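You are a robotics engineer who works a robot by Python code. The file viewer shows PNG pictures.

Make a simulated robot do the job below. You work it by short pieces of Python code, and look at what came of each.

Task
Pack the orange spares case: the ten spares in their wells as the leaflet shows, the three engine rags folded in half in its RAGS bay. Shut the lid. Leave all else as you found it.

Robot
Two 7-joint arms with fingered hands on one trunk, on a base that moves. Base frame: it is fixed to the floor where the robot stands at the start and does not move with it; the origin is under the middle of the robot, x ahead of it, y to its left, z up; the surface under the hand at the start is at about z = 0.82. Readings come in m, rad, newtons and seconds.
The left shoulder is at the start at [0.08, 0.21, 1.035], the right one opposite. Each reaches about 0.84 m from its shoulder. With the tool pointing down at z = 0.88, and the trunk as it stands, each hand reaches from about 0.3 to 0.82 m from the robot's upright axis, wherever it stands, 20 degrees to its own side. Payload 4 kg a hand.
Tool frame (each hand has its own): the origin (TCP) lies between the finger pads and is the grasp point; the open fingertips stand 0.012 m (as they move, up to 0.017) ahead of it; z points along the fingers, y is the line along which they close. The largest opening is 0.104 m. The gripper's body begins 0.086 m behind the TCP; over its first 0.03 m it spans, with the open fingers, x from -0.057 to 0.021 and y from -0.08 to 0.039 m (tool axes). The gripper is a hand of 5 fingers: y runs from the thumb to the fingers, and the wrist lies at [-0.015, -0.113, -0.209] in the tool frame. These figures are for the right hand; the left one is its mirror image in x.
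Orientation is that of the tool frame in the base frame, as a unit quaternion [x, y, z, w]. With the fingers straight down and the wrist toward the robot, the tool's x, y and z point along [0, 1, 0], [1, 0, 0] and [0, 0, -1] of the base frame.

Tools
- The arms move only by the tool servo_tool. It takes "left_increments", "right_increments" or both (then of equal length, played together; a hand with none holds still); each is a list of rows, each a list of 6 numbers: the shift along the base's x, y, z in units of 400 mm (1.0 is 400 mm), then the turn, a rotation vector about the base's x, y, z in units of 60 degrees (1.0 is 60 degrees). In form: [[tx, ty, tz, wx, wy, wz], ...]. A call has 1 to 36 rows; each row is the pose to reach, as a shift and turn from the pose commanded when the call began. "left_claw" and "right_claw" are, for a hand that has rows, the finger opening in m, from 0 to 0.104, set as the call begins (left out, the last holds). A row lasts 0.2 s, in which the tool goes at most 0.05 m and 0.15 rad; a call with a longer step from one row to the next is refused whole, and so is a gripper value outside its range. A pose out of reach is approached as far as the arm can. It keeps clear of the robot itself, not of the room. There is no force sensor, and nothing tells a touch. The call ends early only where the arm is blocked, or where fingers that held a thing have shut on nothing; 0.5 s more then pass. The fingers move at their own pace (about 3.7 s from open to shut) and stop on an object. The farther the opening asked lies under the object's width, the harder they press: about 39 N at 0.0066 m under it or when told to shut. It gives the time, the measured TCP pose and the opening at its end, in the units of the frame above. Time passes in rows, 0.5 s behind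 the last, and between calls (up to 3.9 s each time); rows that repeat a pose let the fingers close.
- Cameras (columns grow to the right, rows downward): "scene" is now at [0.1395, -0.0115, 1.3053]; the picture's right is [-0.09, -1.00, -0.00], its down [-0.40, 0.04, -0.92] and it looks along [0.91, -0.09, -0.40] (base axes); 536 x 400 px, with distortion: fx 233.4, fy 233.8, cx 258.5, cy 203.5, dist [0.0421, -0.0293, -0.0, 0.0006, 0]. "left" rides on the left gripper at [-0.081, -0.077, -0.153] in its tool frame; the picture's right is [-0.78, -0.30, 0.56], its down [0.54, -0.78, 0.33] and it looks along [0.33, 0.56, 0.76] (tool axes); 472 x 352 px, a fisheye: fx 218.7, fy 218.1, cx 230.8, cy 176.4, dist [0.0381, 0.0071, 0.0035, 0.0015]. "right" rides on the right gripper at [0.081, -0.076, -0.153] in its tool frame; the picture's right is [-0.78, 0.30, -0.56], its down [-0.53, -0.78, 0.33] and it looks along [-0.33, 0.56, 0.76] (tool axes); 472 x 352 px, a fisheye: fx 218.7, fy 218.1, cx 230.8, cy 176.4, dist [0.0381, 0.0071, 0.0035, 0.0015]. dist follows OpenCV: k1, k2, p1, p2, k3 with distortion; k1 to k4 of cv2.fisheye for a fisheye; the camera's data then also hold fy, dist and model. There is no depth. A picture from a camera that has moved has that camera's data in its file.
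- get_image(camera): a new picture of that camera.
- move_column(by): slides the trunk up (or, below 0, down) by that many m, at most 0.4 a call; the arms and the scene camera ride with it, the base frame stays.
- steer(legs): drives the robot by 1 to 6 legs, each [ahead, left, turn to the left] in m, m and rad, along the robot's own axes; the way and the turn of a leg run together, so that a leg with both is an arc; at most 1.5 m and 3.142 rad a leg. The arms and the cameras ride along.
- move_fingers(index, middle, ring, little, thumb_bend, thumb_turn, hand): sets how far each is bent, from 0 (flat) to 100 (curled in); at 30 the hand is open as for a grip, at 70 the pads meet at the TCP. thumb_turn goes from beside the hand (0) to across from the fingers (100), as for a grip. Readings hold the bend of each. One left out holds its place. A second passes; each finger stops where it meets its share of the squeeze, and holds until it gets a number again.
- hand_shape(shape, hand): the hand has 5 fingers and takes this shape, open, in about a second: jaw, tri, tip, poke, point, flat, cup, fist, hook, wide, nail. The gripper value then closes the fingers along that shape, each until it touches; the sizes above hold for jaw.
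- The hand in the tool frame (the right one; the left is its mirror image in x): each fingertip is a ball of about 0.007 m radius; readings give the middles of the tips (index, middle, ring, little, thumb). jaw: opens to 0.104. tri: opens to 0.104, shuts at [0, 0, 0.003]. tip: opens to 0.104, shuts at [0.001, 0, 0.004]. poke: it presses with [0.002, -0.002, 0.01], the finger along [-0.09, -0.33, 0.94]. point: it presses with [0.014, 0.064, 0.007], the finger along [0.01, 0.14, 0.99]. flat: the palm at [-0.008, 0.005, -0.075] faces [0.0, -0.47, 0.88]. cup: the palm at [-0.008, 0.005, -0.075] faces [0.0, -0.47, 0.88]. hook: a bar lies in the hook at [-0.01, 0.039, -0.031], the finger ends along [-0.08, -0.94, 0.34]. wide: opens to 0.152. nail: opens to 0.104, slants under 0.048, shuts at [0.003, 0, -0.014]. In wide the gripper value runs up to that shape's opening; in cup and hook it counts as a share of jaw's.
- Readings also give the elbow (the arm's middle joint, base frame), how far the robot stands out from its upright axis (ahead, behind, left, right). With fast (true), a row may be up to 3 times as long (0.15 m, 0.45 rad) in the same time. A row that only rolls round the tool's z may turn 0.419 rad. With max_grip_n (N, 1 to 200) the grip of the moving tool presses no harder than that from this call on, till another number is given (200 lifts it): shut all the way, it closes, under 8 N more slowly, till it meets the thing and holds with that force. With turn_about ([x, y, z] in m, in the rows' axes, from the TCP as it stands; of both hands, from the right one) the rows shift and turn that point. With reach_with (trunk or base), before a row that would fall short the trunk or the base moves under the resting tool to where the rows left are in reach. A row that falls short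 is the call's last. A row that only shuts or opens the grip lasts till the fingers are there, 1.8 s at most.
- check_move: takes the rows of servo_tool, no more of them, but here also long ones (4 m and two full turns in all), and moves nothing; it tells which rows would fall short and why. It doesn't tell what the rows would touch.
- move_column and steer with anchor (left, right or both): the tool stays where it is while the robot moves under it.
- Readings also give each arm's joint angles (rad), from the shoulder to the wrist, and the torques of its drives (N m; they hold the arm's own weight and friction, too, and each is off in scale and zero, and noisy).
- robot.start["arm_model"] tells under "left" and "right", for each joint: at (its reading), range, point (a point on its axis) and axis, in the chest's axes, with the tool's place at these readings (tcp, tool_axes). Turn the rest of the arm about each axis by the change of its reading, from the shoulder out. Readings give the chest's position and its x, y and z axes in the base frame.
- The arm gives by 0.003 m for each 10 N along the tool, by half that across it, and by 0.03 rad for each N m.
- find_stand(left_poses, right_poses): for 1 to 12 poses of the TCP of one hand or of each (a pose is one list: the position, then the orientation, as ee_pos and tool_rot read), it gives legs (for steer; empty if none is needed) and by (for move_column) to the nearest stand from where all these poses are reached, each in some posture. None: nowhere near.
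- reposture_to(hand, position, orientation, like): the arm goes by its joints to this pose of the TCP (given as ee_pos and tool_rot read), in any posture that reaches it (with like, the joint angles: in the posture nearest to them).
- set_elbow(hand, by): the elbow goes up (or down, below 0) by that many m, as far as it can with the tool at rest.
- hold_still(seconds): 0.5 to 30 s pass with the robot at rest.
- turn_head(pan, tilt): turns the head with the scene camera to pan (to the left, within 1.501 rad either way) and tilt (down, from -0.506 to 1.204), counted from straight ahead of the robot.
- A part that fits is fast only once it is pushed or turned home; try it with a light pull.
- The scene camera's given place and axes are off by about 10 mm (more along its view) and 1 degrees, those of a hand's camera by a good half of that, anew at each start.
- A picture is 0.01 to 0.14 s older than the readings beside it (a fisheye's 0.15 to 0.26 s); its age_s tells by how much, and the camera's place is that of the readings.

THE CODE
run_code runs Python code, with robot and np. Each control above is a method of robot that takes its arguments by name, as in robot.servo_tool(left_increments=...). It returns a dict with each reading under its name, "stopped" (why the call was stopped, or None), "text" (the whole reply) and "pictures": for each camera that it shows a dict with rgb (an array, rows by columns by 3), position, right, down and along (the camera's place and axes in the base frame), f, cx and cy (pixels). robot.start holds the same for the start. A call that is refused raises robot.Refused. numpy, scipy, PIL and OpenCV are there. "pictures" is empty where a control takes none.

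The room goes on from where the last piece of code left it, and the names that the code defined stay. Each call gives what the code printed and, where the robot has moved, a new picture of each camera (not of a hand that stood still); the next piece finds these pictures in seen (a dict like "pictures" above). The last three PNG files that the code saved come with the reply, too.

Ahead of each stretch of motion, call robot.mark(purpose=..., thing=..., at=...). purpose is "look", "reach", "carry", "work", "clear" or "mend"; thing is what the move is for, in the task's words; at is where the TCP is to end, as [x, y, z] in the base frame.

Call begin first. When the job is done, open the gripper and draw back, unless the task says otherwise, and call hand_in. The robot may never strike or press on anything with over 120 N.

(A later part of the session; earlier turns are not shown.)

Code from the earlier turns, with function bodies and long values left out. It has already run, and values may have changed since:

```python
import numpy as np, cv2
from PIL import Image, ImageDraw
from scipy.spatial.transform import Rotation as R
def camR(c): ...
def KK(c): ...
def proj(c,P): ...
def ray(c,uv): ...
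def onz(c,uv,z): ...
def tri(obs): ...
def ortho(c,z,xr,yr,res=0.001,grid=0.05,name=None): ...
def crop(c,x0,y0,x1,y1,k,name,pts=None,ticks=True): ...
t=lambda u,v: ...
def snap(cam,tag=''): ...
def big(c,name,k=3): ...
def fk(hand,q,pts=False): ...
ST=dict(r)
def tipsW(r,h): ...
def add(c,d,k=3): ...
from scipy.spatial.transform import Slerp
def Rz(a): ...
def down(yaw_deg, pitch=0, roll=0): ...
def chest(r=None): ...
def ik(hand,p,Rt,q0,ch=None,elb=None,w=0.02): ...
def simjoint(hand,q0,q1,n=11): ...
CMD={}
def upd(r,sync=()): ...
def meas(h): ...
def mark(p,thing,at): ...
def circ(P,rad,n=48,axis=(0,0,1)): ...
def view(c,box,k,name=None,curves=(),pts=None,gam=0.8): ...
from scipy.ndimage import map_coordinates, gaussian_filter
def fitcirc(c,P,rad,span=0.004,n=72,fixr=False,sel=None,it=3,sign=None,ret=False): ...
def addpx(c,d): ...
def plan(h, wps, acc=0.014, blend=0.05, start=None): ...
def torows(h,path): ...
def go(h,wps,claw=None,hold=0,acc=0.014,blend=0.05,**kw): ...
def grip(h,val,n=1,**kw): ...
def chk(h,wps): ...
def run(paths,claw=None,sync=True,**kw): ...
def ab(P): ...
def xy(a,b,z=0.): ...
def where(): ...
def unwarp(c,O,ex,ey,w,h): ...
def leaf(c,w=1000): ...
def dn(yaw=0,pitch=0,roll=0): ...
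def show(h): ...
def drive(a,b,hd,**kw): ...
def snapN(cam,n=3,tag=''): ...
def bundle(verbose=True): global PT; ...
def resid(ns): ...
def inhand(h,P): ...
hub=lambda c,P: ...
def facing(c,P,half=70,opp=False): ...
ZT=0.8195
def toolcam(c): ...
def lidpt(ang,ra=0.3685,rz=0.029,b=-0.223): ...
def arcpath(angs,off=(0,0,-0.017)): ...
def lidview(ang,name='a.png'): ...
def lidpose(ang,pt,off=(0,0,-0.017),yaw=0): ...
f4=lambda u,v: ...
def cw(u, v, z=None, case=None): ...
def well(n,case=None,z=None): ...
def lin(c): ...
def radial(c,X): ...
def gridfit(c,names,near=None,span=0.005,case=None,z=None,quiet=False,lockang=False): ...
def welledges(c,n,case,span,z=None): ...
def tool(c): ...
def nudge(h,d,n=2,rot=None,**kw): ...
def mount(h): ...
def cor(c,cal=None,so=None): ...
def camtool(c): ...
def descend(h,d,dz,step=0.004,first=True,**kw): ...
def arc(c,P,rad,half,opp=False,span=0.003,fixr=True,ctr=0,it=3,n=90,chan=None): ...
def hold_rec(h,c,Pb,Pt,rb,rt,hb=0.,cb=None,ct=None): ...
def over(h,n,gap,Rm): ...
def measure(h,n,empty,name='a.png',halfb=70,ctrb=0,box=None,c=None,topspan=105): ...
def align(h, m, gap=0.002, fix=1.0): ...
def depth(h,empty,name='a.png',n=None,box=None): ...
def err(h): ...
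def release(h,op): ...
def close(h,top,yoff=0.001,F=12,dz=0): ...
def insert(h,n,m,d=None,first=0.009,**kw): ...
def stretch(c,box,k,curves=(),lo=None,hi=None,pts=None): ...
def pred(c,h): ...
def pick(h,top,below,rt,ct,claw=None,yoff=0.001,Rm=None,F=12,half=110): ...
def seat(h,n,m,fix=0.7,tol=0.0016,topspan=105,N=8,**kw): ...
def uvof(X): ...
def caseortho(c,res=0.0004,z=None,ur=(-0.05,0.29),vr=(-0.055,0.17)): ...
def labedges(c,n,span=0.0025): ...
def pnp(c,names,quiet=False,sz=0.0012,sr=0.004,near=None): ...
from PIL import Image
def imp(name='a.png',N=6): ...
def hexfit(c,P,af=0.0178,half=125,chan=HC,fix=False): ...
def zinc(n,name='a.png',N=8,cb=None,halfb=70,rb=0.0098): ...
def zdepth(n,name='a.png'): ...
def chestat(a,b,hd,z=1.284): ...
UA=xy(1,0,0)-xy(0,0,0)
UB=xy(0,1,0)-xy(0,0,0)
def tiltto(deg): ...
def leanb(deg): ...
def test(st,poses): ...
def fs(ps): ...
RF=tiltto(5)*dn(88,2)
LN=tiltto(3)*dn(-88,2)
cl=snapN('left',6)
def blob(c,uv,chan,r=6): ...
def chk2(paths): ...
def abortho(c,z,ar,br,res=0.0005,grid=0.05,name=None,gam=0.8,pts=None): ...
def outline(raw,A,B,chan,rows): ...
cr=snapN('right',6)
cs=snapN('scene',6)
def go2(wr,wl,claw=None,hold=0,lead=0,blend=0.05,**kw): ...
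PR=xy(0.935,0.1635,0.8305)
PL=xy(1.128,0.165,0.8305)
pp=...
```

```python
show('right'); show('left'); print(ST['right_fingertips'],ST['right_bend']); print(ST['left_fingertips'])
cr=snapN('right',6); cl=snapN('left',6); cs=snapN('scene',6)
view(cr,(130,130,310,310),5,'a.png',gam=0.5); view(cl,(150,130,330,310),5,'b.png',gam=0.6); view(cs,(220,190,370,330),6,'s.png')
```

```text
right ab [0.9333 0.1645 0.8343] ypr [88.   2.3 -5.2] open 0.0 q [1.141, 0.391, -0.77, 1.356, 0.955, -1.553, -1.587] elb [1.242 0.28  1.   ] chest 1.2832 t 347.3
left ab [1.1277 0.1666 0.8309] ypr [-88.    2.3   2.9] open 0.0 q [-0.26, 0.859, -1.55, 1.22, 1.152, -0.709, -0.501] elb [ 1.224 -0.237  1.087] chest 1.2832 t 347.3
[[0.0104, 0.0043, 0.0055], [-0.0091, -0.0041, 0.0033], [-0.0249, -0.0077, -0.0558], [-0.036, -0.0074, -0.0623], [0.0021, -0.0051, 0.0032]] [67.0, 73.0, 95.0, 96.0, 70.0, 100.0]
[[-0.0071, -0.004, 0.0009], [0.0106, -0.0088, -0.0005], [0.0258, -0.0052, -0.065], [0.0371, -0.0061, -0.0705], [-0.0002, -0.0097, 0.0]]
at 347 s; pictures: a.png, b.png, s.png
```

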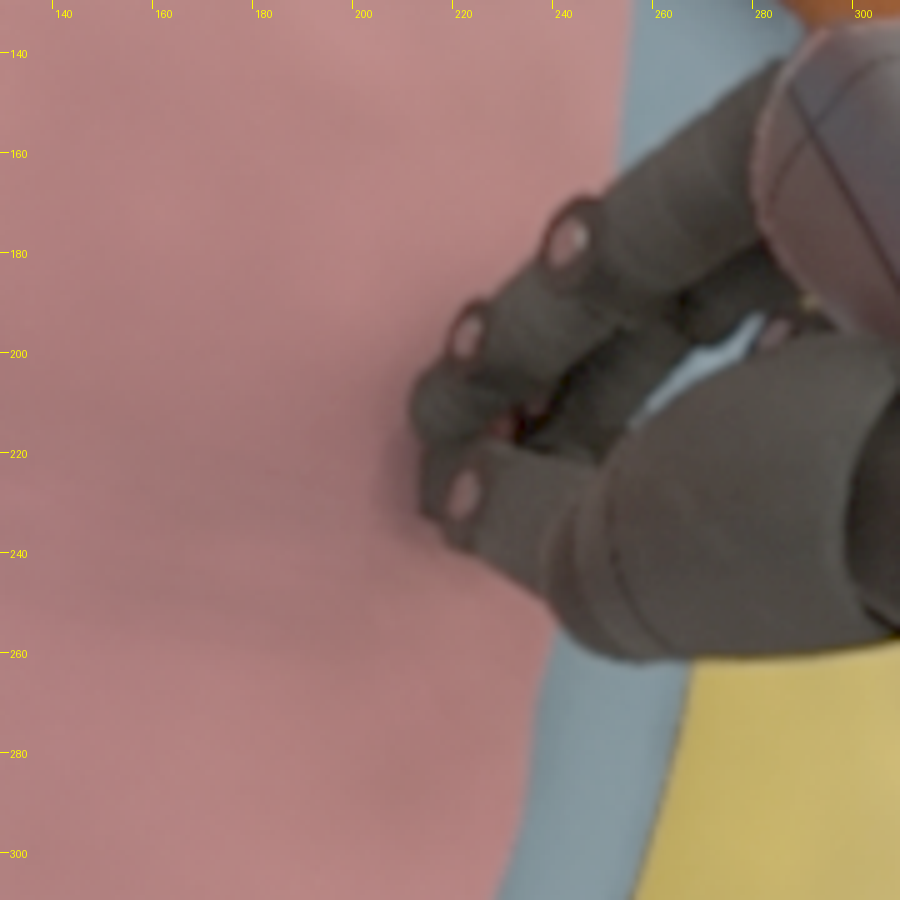

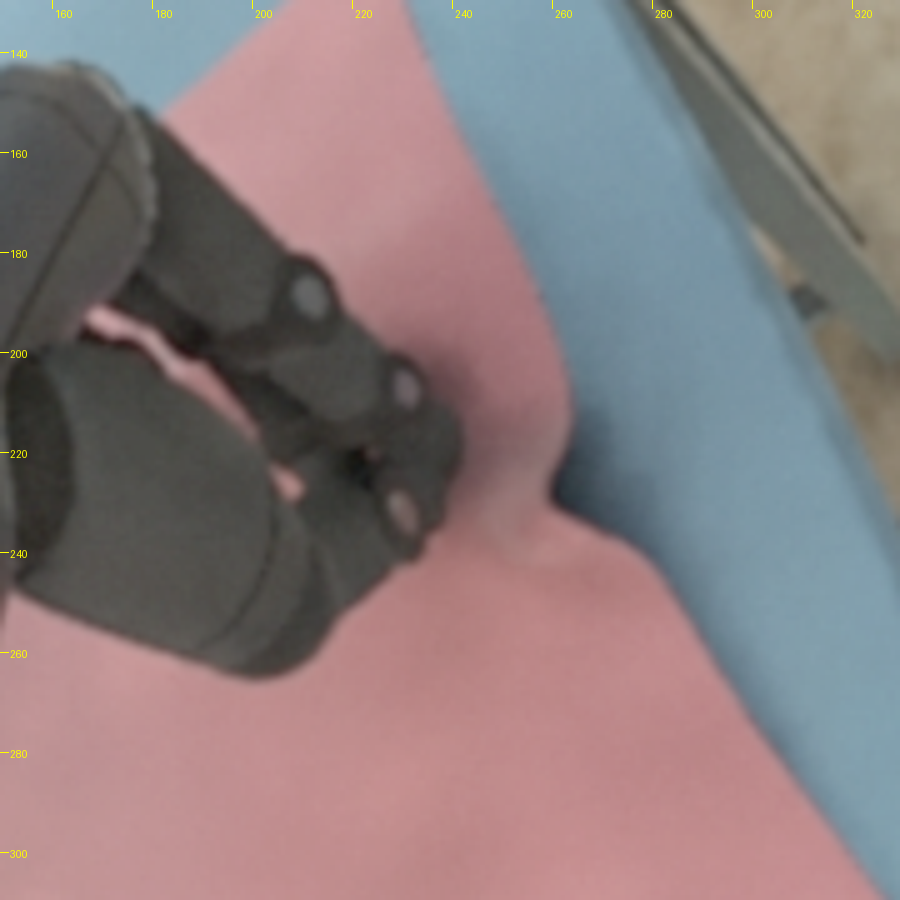

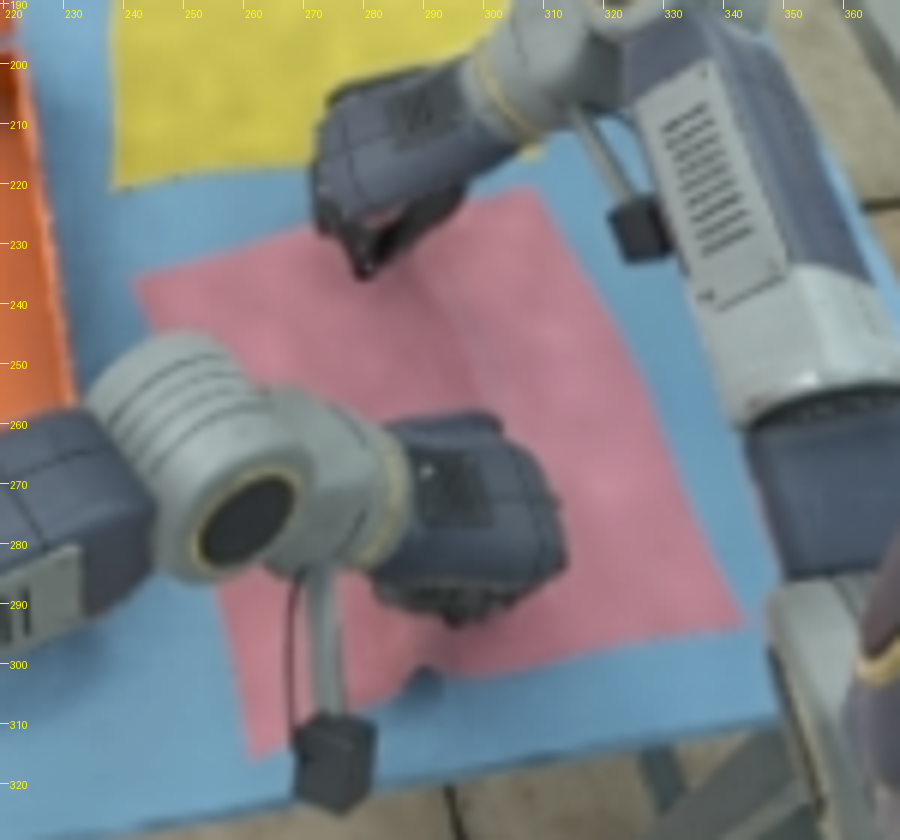

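```python
mark('mend','pink rag',CMD['left'][0]+[0,0,0.03])
pR,pL=CMD['right'][0],CMD['left'][0]
pp={'right':[(pR+[0,0,z],RF) for z in (0.006,0.012,0.016,0.016,0.016,0.016,0.016,0.016)],'left':[(pL+[0,0,z],LN) for z in (0.003,0.007,0.012,0.017,0.022,0.026,0.028,0.028)]}
run(pp,{'right':0.07},sync=False); show('right'); show('left'); print(ST['left_fingertips'])
cr=snapN('right',6); cl=snapN('left',6); cs=snapN('scene',6)
view(cr,(0,40,300,340),3,'a.png',gam=0.5); view(cl,(150,130,330,310),5,'b.png',gam=0.6); view(cs,(220,190,370,330),6,'s.png')
```

```text
right ab [0.9339 0.1643 0.8483] ypr [88.   2.2 -5. ] open 0.0698 q [1.14, 0.4, -0.764, 1.396, 0.958, -1.587, -1.553] elb [1.24  0.281 1.001] chest 1.2832 t 349.4
left ab [1.1274 0.1669 0.8589] ypr [-88.1   2.3   2.9] open 0.0035 q [-0.243, 0.895, -1.531, 1.293, 1.134, -0.77, -0.445] elb [ 1.217 -0.241  1.095] chest 1.2832 t 349.4
[[-0.0093, 0.0037, 0.0038], [0.0102, 0.0042, 0.0046], [0.0249, -0.0064, -0.0587], [0.0375, -0.0083, -0.0657], [0.0002, -0.0166, 0.0034]]
at 349 s; pictures: scene, right, left, a.png, b.png, s.png
```

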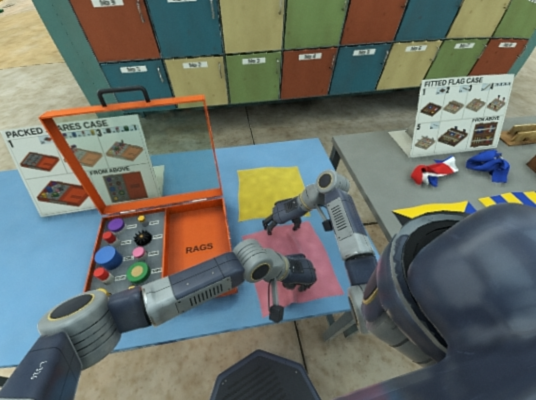

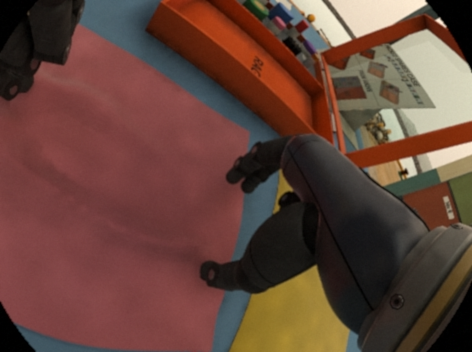

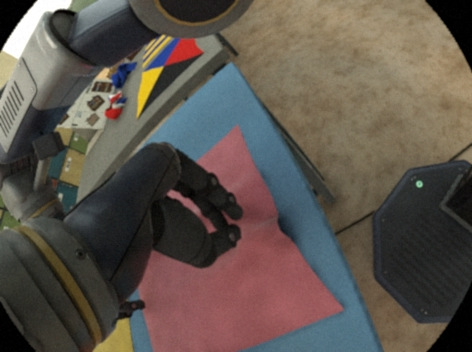

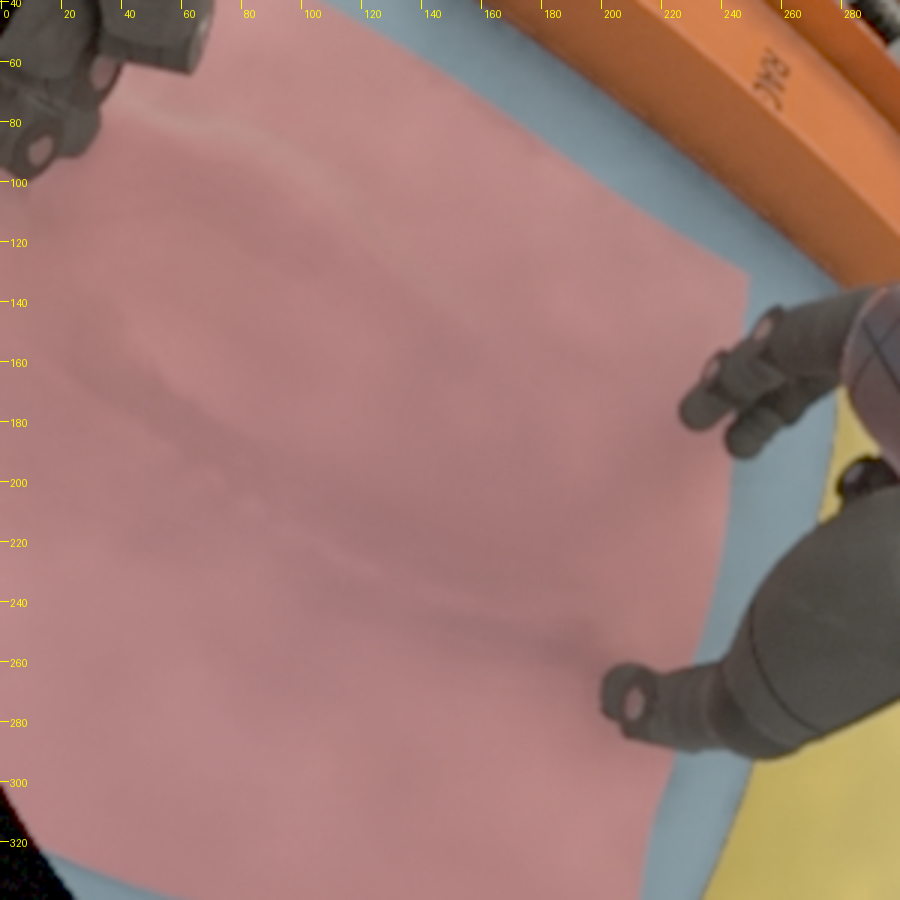

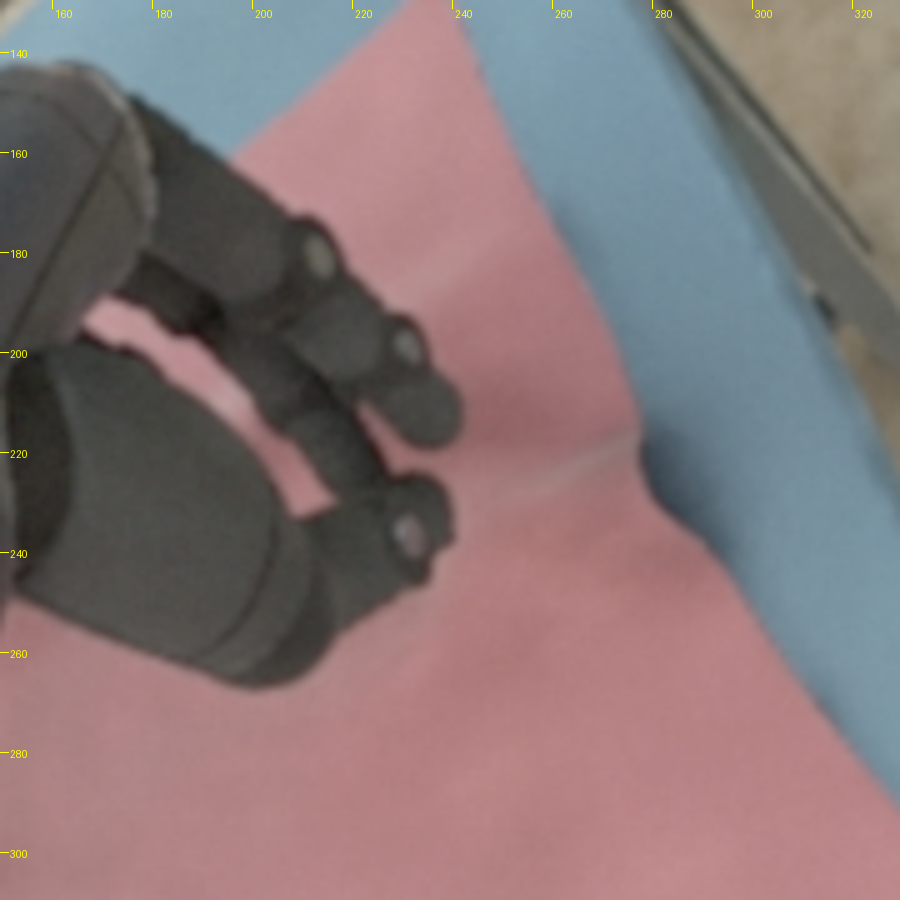

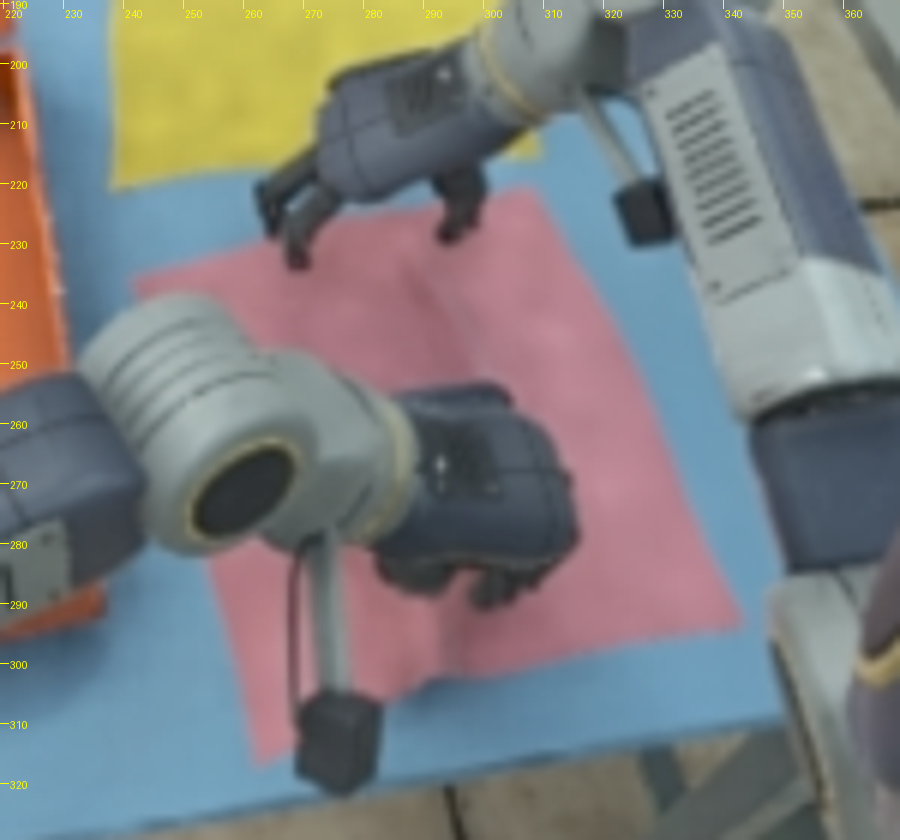

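```python
for c,nm in ((cr,'a.png'),(cl,'b.png'),(cs,'s.png')):
    im,raw,A,B=abortho(c,ZT+0.001,(0.87,1.20),(0.0,0.33),0.0005,name=nm,gam=0.6); outline(raw,A,B,[1,-1,0],(0.92,0.94,0.99,1.04,1.09,1.13,1.15))
print(ST['right_fingertips'])
```

```text
a 0.92 b 0.026 0.2795 mid 0.1528 w 0.2535
a 0.94 b 0.03 0.2835 mid 0.1568 w 0.2535
a 0.99 b 0.0395 0.2885 mid 0.164 w 0.249
a 1.04 b 0.0415 0.316 mid 0.1788 w 0.2745
a 1.09 b 0.047 0.2325 mid 0.1398 w 0.1855
a 1.13 b 0.0525 0.187 mid 0.1198 w 0.1345
a 1.15 b 0.0545 0.169 mid 0.1118 w 0.1145
mid col 0.165 0.87 1.1545
a 0.92 b 0.0585 0.3165 mid 0.1875 w 0.258
a 0.94 b 0.049 0.3245 mid 0.1868 w 0.2755
a 0.99 b 0.0475 0.3295 mid 0.1885 w 0.282
a 1.04 b 0.0445 0.3295 mid 0.187 w 0.285
a 1.09 b 0.0485 0.295 mid 0.1717 w 0.2465
a 1.13 b 0.054 0.298 mid 0.176 w 0.244
a 1.15 b 0.056 0.301 mid 0.1785 w 0.245
mid col 0.165 0.874 1.1625
a 0.92 b 0.0635 0.275 mid 0.1693 w 0.2115
a 0.94 b 0.031 0.2785 mid 0.1548 w 0.2475
a 0.99 b 0.1165 0.289 mid 0.2027 w 0.1725
a 1.04 b 0.219 0.2935 mid 0.2562 w 0.0745
a 1.09 b 0.048 0.2935 mid 0.1707 w 0.2455
a 1.13 b 0.053 0.2965 mid 0.1748 w 0.2435
a 1.15 b 0.0555 0.2985 mid 0.177 w 0.243
mid col 0.165 0.9025 1.1645
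[[0.0089, 0.0412, 0.0044], [-0.0096, 0.0425, 0.0034], [-0.0256, -0.0069, -0.0557], [-0.036, -0.0074, -0.0623], [-0.0002, -0.0428, 0.003]]
at 349 s; pictures: a.png, b.png, s.png
```

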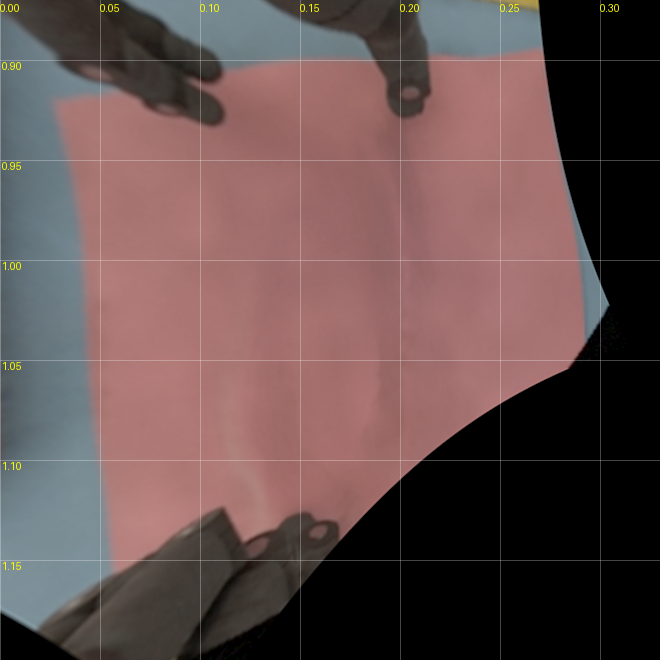

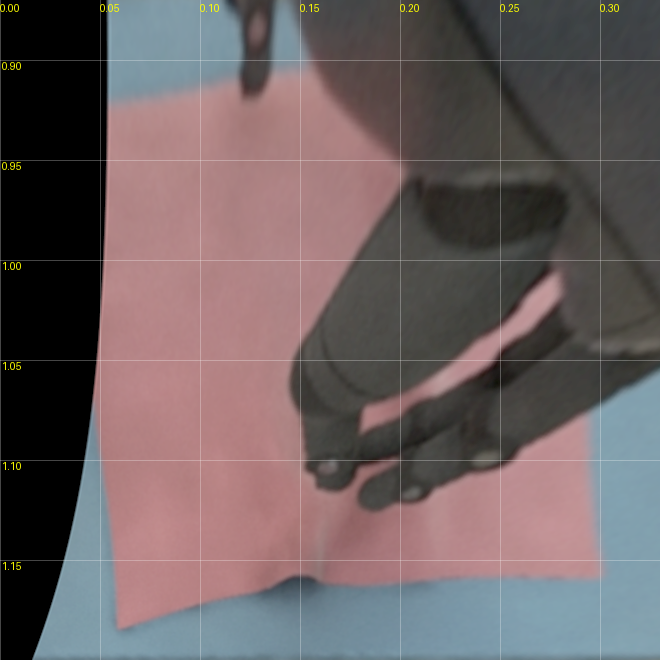

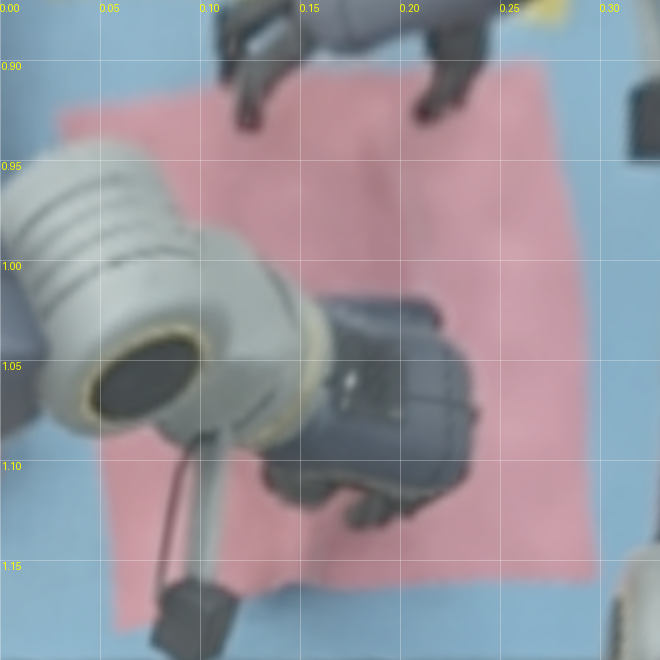

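```python
RF=tiltto(1.5)*dn(93,-0.3); LN=tiltto(0.5)*dn(-84,-0.3)
PR=xy(0.938,0.1545,0.828); PL=xy(1.128,0.1735,0.828)
mark('mend','pink rag',PR)
def hold_path(hh,P,Rm,n):
    p,R0=CMD[hh]; sl=Slerp([0,1],R.concatenate([R0,Rm])); return [(p+(P-p)*(i+1)/n,sl((i+1)/n)) for i in range(n)]
dz=[0.013,0.009,0.005,0.002,0,0]
pp={'right':hold_path('right',PR+[0,0,0.018],RF,10)+[(PR+[0,0,z],RF) for z in dz],'left':hold_path('left',PL+[0,0,0.018],LN,10)+[(PL+[0,0,z],LN) for z in dz]}
chk2(pp)
run(pp,{'right':0.08,'left':0.08},sync=False); print(err('right'),err('left')); show('right'); show('left')
print(ab(tipsW(ST,'right')[[0,1,4]]).round(4)); print(ab(tipsW(ST,'left')[[0,1,4]]).round(4)); print(ST['right_fingertips'],ST['left_fingertips'])
```

```text
every row is in reach
right off by [ 0.0004 -0.0006  0.0043] 0.015199998696091087
left off by [-0.0005  0.0007  0.0039] 0.014706643026921361
[ 0.3957 -0.5725  4.3   ] [-0.5246  0.7293  3.9   ]
right ab [0.9383 0.1539 0.8323] ypr [93.   0.4 -1.9] open 0.0778 q [1.065, 0.45, -0.785, 1.295, 0.969, -1.593, -1.571] elb [1.224 0.286 1.007] chest 1.2833 t 353.1
left ab [1.1276 0.1743 0.8319] ypr [-84.1   0.5   0.7] open 0.0797 q [-0.319, 0.866, -1.506, 1.185, 1.11, -0.744, -0.387] elb [ 1.22  -0.224  1.088] chest 1.2833 t 353.1
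[[0.9503 0.1068 0.8285]
 [0.9318 0.1068 0.8296]
 [0.9359 0.2024 0.8296]]
[[1.1314 0.2225 0.8278]
 [1.1138 0.2191 0.8282]
 [1.1328 0.1266 0.8284]]
[[0.0096, 0.0476, 0.0038], [-0.0089, 0.0467, 0.0033], [-0.0256, -0.0069, -0.0557], [-0.036, -0.0074, -0.0623], [0.0002, -0.0486, 0.0024]] [[-0.0088, 0.0475, 0.0044], [0.0091, 0.046, 0.0043], [0.0244, -0.007, -0.0548], [0.0372, -0.0084, -0.0616], [-0.0004, -0.048, 0.003]]
at 353 s; pictures: scene, right, left
```

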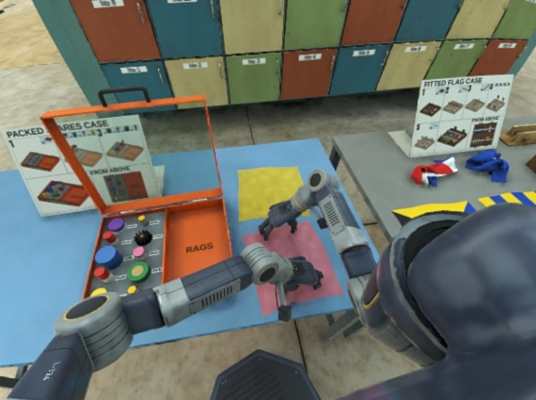

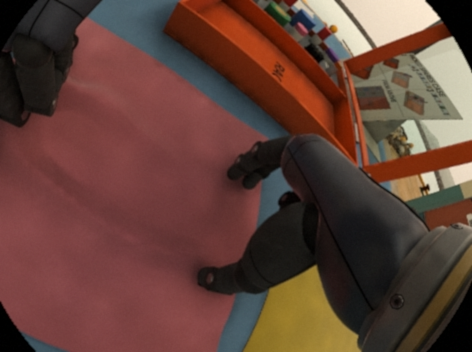

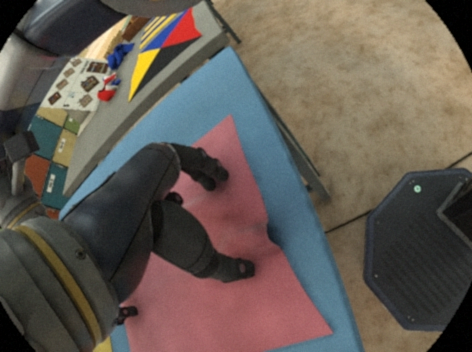

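```python
def ragviews(ar=(0.87,1.20),br=(0.0,0.33),rows=(0.94,1.13),chan=[1,-1,0]):
    global cr,cl,cs
    cr=snapN('right',4); cl=snapN('left',4); cs=snapN('scene',4); ims=[]
    for c in (cr,cl):
        im,raw,A,B=abortho(c,ZT+0.001,ar,br,0.0006,gam=0.6); outline(raw,A,B,chan,rows); ims.append(im)
    W=Image.new('RGB',(ims[0].width*2,ims[0].height)); W.paste(ims[0],(0,0)); W.paste(ims[1],(ims[0].width,0)); W.save('a.png')
    W=Image.new('RGB',(1080,540)); W.paste(view(cr,(130,130,310,310),3,gam=0.5),(0,0)); W.paste(view(cl,(150,130,330,310),3,gam=0.6),(540,0)); W.save('b.png')
def both(claw,n=1,**kw):
    try: run({'right':[CMD['right']]*n,'left':[CMD['left']]*n},claw,sync=False,**kw)
    except RuntimeError: print('was stopped')
    print(err('right'),err('left')); show('right'); show('left')
    for hh in ('right','left'): print(np.array(ST[hh+'_fingertips'])[[0,1,4]].tolist())
mark('work','pink rag',PR)
both({'right':0.04,'left':0.04},max_grip_n=35); ragviews()
```

```text
right off by [ 0.0008 -0.0046  0.0047] 0.01627971748207995
left off by [-0.0004  0.0014  0.0037] 0.014706643026921361
[ 0.7957 -4.5725  4.7   ] [-0.4246  1.4293  3.7   ]
right ab [0.9382 0.1499 0.8327] ypr [93.   0.5 -1.7] open 0.0173 q [1.059, 0.45, -0.789, 1.299, 0.969, -1.59, -1.562] elb [1.222 0.285 1.007] chest 1.2833 t 354.6
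left ab [1.1278 0.175  0.8317] ypr [-84.1   0.5   0.7] open 0.0208 q [-0.325, 0.866, -1.506, 1.182, 1.112, -0.744, -0.387] elb [ 1.221 -0.223  1.088] chest 1.2833 t 354.6
[[0.0079, 0.0155, 0.0033], [-0.0092, 0.0112, 0.002], [0.0019, 0.0009, -0.0037]]
[[-0.0085, 0.0164, 0.0024], [0.0087, 0.0146, 0.0009], [-0.0032, 0.0017, -0.0057]]
a 0.94 b 0.0516 0.2532 mid 0.1524 w 0.2016
a 1.13 b 0.0984 0.192 mid 0.1452 w 0.0936
mid col 0.165 0.8772 1.1658
a 0.94 b 0.048 0.1842 mid 0.1161 w 0.1362
a 1.13 b 0.0996 0.2676 mid 0.1836 w 0.168
mid col 0.165 0.8748 1.161
at 355 s; pictures: scene, right, left, a.png, b.png
```

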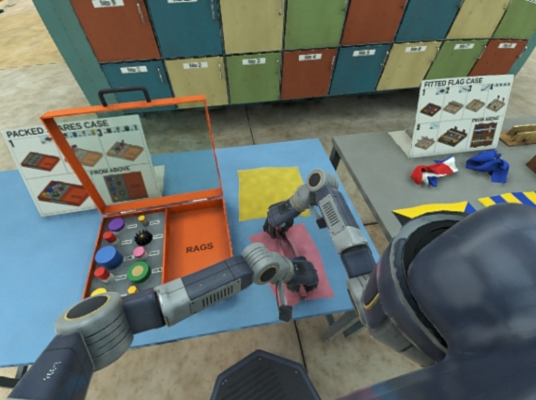

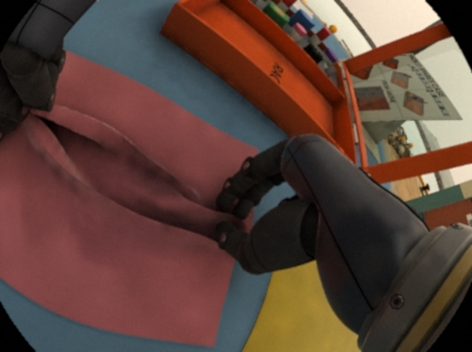

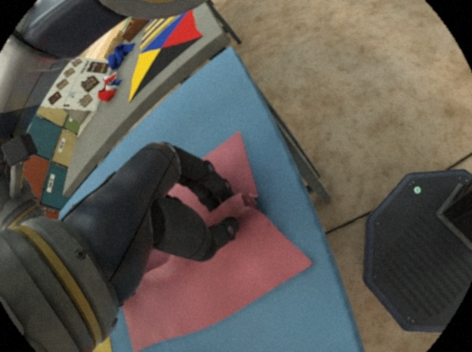

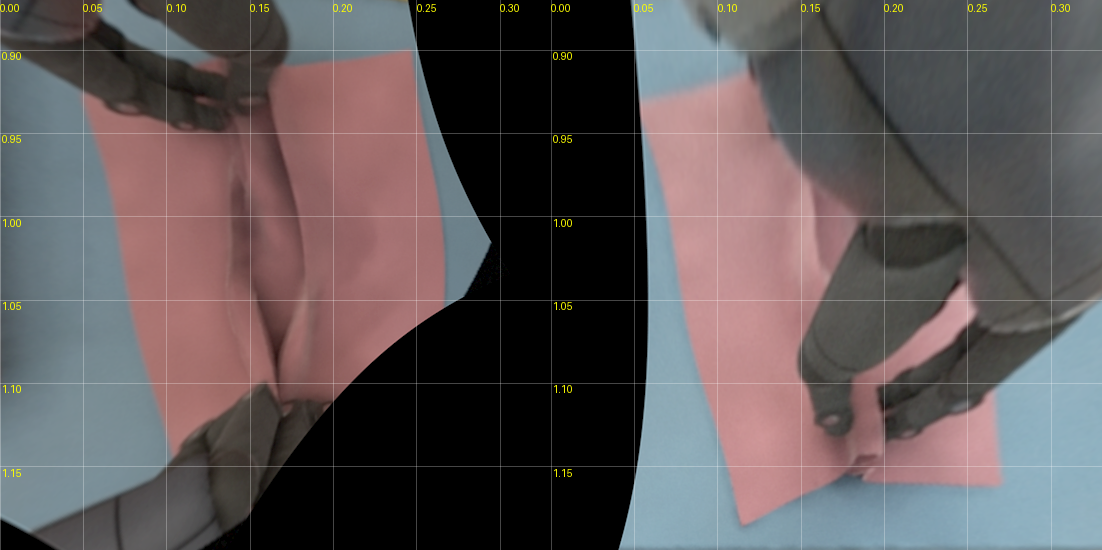

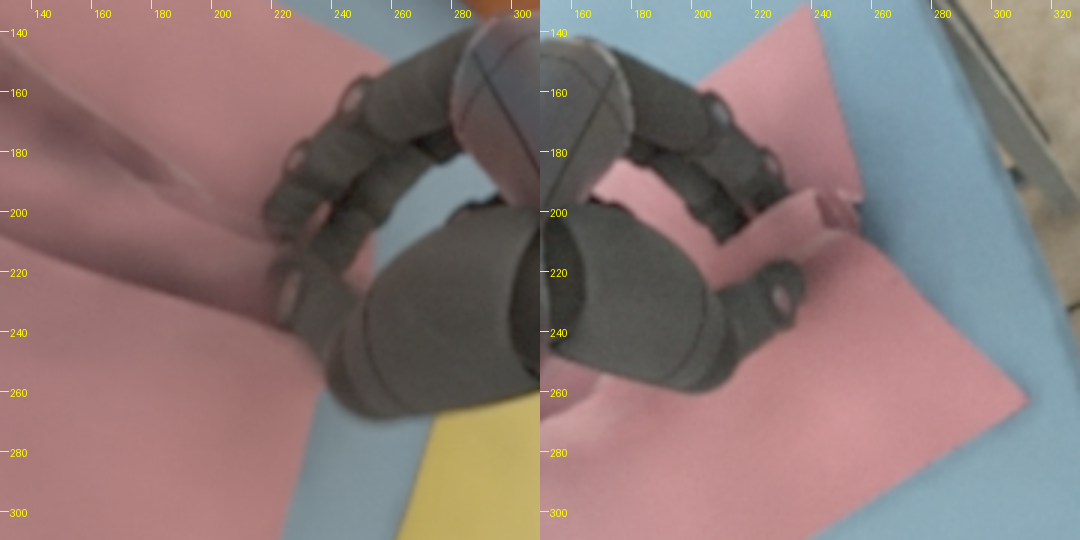

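```python
pR,pL=CMD['right'][0],CMD['left'][0]
try: run({'right':[(pR+[0,0,z],RF) for z in (0.001,0.002,0.003,0.003,0.003)],'left':[(pL+[0,0,z],LN) for z in (0.001,0.002,0.003,0.003,0.003)]},{'right':0.0,'left':0.0},sync=False,max_grip_n=25)
except RuntimeError: print('was stopped')
print(err('right'),err('left')); show('right'); show('left')
for hh in ('right','left'): print(np.array(ST[hh+'_fingertips'])[[0,1,4]].tolist())
ragviews()
```

```text
right off by [-0.0013 -0.0025  0.0031] 0.010957158852983692
[-1.3043 -2.4725  3.1   ] [-1.1246  0.3293  2.    ]
right ab [0.9364 0.1522 0.8341] ypr [92.9  0.2 -1.7] open 0.0029 q [1.059, 0.452, -0.787, 1.304, 0.963, -1.593, -1.559] elb [1.222 0.285 1.008] chest 1.2839 t 356.6
left ab [1.1269 0.174  0.833 ] ypr [-84.2   0.1   0.7] open 0.0067 q [-0.321, 0.881, -1.525, 1.189, 1.119, -0.742, -0.372] elb [ 1.217 -0.223  1.093] chest 1.2839 t 356.6
[[0.0137, 0.0095, 0.0045], [-0.0099, 0.0022, -0.0002], [0.0044, -0.0004, -0.0015]]
[[-0.0088, 0.0106, 0.004], [0.0105, 0.009, 0.002], [-0.0013, -0.0054, 0.0011]]
a 0.94 b 0.0642 0.2538 mid 0.159 w 0.1896
a 1.13 b 0.1026 0.1938 mid 0.1482 w 0.0912
mid col 0.165 0.8778 1.1688
a 0.94 b 0.0672 0.1866 mid 0.1269 w 0.1194
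a 1.13 b 0.1032 0.2616 mid 0.1824 w 0.1584
mid col 0.165 0.873 1.1616
at 358 s; pictures: scene, right, left, a.png, b.png
```

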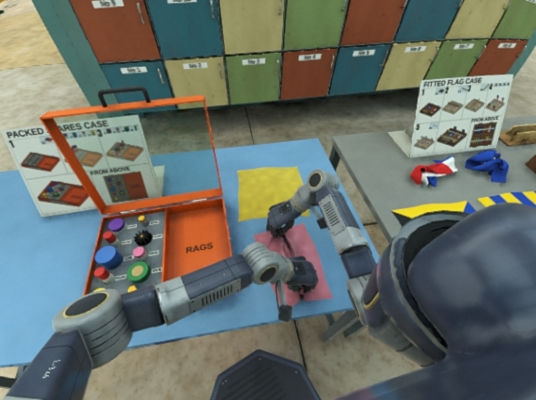

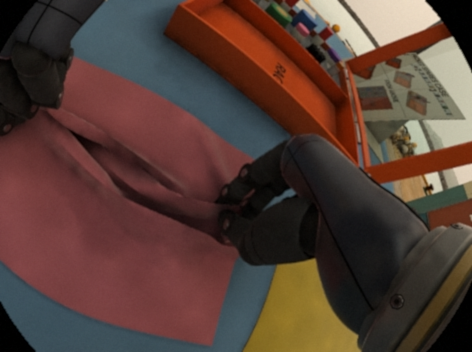

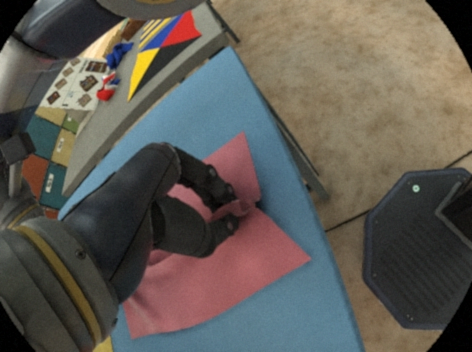

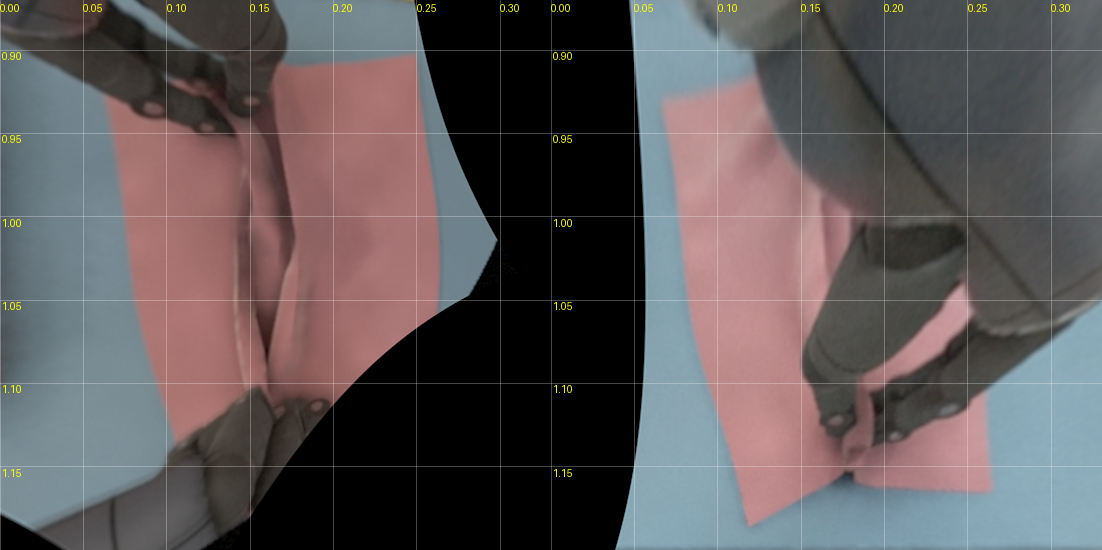

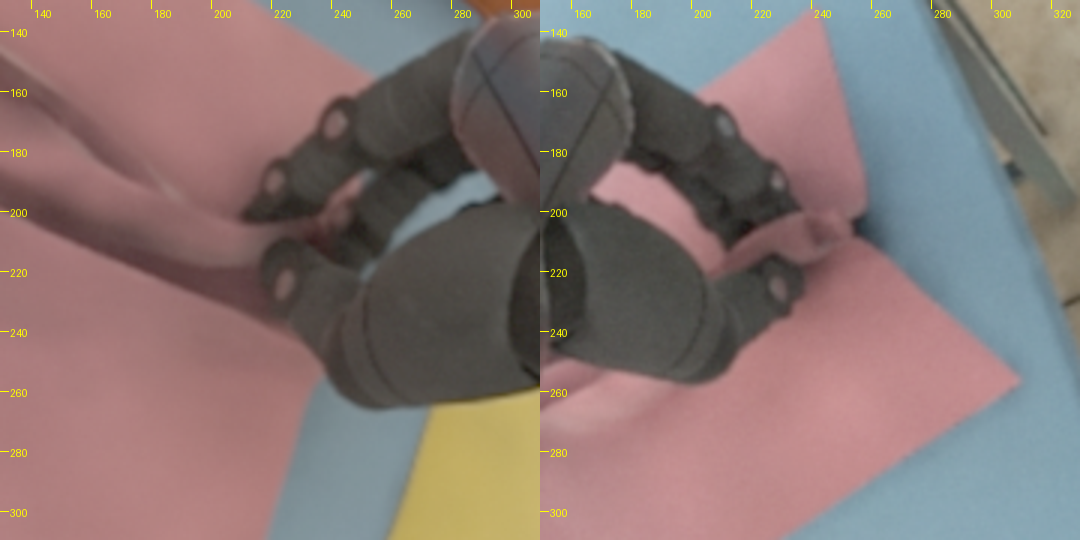

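```python
mark('mend','pink rag',PR)
RF=tiltto(1.5)*dn(93,0.5); LN=tiltto(0.5)*dn(-84,0.5)
try: run({'right':[(PR+[0,0,0.001],RF)]*4,'left':[(PL+[0,0,0.001],LN)]*4},{'right':0.09,'left':0.104},sync=False)
except RuntimeError: print('was stopped')
print(err('right'),err('left')); show('right'); show('left')
for hh in ('right','left'): print(np.array(ST[hh+'_fingertips'])[[0,1,4]].tolist())
ragviews()
```

```text
[0.3957 0.1275 2.7   ] [0.3754 0.4293 0.7   ]
right ab [0.9384 0.1546 0.8317] ypr [93.   1.2 -2.1] open 0.0902 q [1.07, 0.445, -0.782, 1.293, 0.974, -1.593, -1.585] elb [1.224 0.285 1.007] chest 1.2838 t 359.0
left ab [1.1284 0.1739 0.8297] ypr [-84.1   0.7   0.5] open 0.1027 q [-0.311, 0.867, -1.525, 1.183, 1.129, -0.726, -0.394] elb [ 1.22  -0.226  1.089] chest 1.2838 t 359.0
[[0.0088, 0.0615, 0.0007], [-0.0079, 0.0512, 0.0029], [-0.0003, -0.0593, 0.0006]]
[[-0.0079, 0.0602, 0.002], [0.009, 0.0637, 0.0023], [-0.0003, -0.0642, -0.0007]]
a 0.94 b 0.0432 0.2718 mid 0.1575 w 0.2286
a 1.13 b 0.0702 0.1968 mid 0.1335 w 0.1266
mid col 0.165 0.87 1.1736
a 0.94 b 0.0474 0.1848 mid 0.1161 w 0.1374
a 1.13 b 0.0714 0.3084 mid 0.1899 w 0.237
mid col 0.165 0.8826 1.1508
at 360 s; pictures: scene, right, left, a.png, b.png
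```

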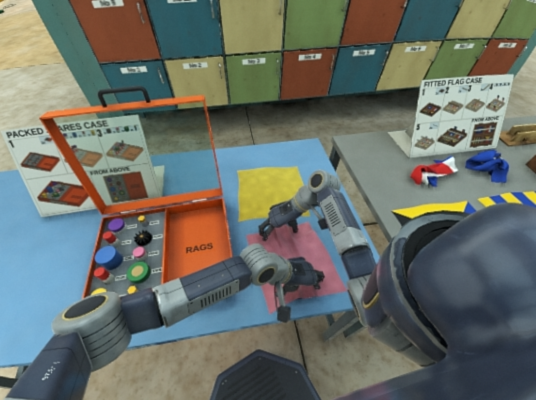

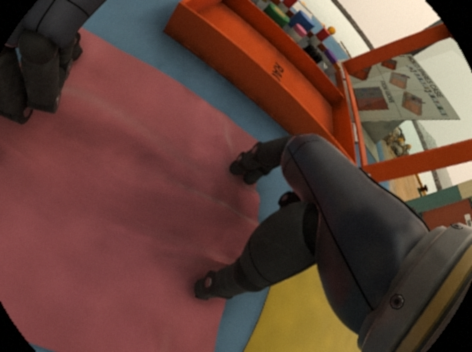

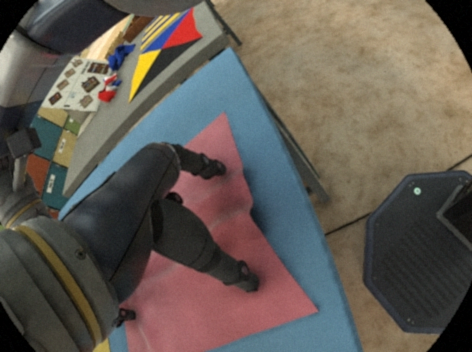

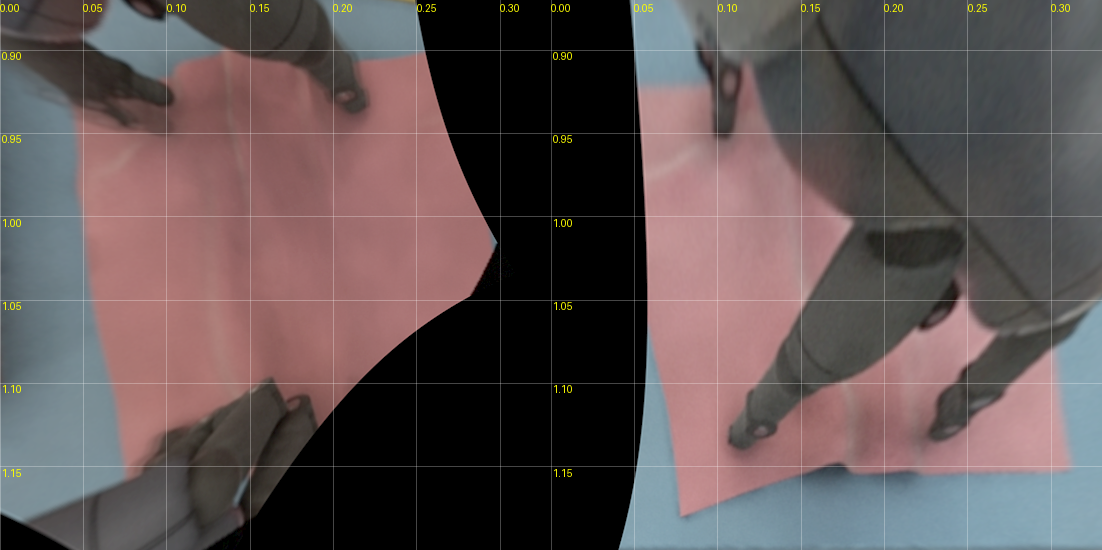

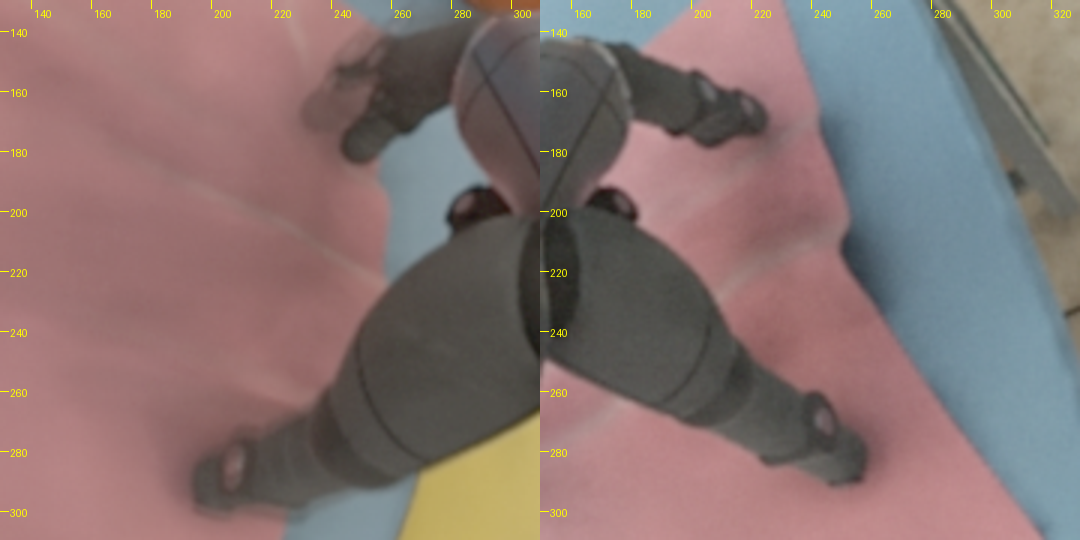

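```python
PR=xy(0.938,0.160,0.828); PL=xy(1.118,0.188,0.828)
pR,pL=CMD['right'][0],CMD['left'][0]
run({'right':[(pR+[0,0,z],RF) for z in (0.008,0.018)],'left':[(pL+[0,0,z],LN) for z in (0.008,0.018)]},sync=False)
RF=tiltto(1.5)*dn(95,0.8); LN=tiltto(0.5)*dn(-82,0.8)
run({'right':hold_path('right',PR+[0,0,0.02],RF,11),'left':hold_path('left',PL+[0,0,0.02],LN,11)},{'right':0.036,'left':0.036},sync=False)
show('right'); show('left'); ragviews()
im,raw,A,B=abortho(cs,ZT+0.001,(0.87,1.20),(0.0,0.33),0.0005,name='s.png',gam=0.8); outline(raw,A,B,[1,-1,0],(0.925,0.94,0.96,1.10,1.12,1.14))
```

```text
right ab [0.9391 0.1597 0.8465] ypr [95.1  0.6 -1.5] open 0.0358 q [1.066, 0.473, -0.775, 1.314, 0.986, -1.655, -1.576] elb [1.219 0.29  1.01 ] chest 1.2838 t 363.4
left ab [1.118  0.1879 0.8483] ypr [-82.2   0.9   0.6] open 0.0362 q [-0.36, 0.904, -1.482, 1.176, 1.101, -0.754, -0.318] elb [ 1.213 -0.215  1.097] chest 1.2838 t 363.4
a 0.94 b 0.0426 0.2772 mid 0.1599 w 0.2346
a 1.13 b 0.0696 0.2142 mid 0.1419 w 0.1446
mid col 0.165 0.87 1.1994
a 0.94 b 0.0522 0.3012 mid 0.1767 w 0.249
a 1.13 b 0.072 0.309 mid 0.1905 w 0.237
mid col 0.165 0.8928 1.1514
a 0.925 b 0.0445 0.271 mid 0.1578 w 0.2265
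a 0.94 b 0.0435 0.276 mid 0.1598 w 0.2325
a 0.96 b 0.1185 0.282 mid 0.2002 w 0.1635
a 1.1 b 0.065 0.3035 mid 0.1842 w 0.2385
a 1.12 b 0.0695 0.3065 mid 0.188 w 0.237
a 1.14 b 0.0725 0.3095 mid 0.191 w 0.237
mid col 0.165 0.8945 1.1555
at 363 s; pictures: scene, right, left, a.png, b.png, s.png
```

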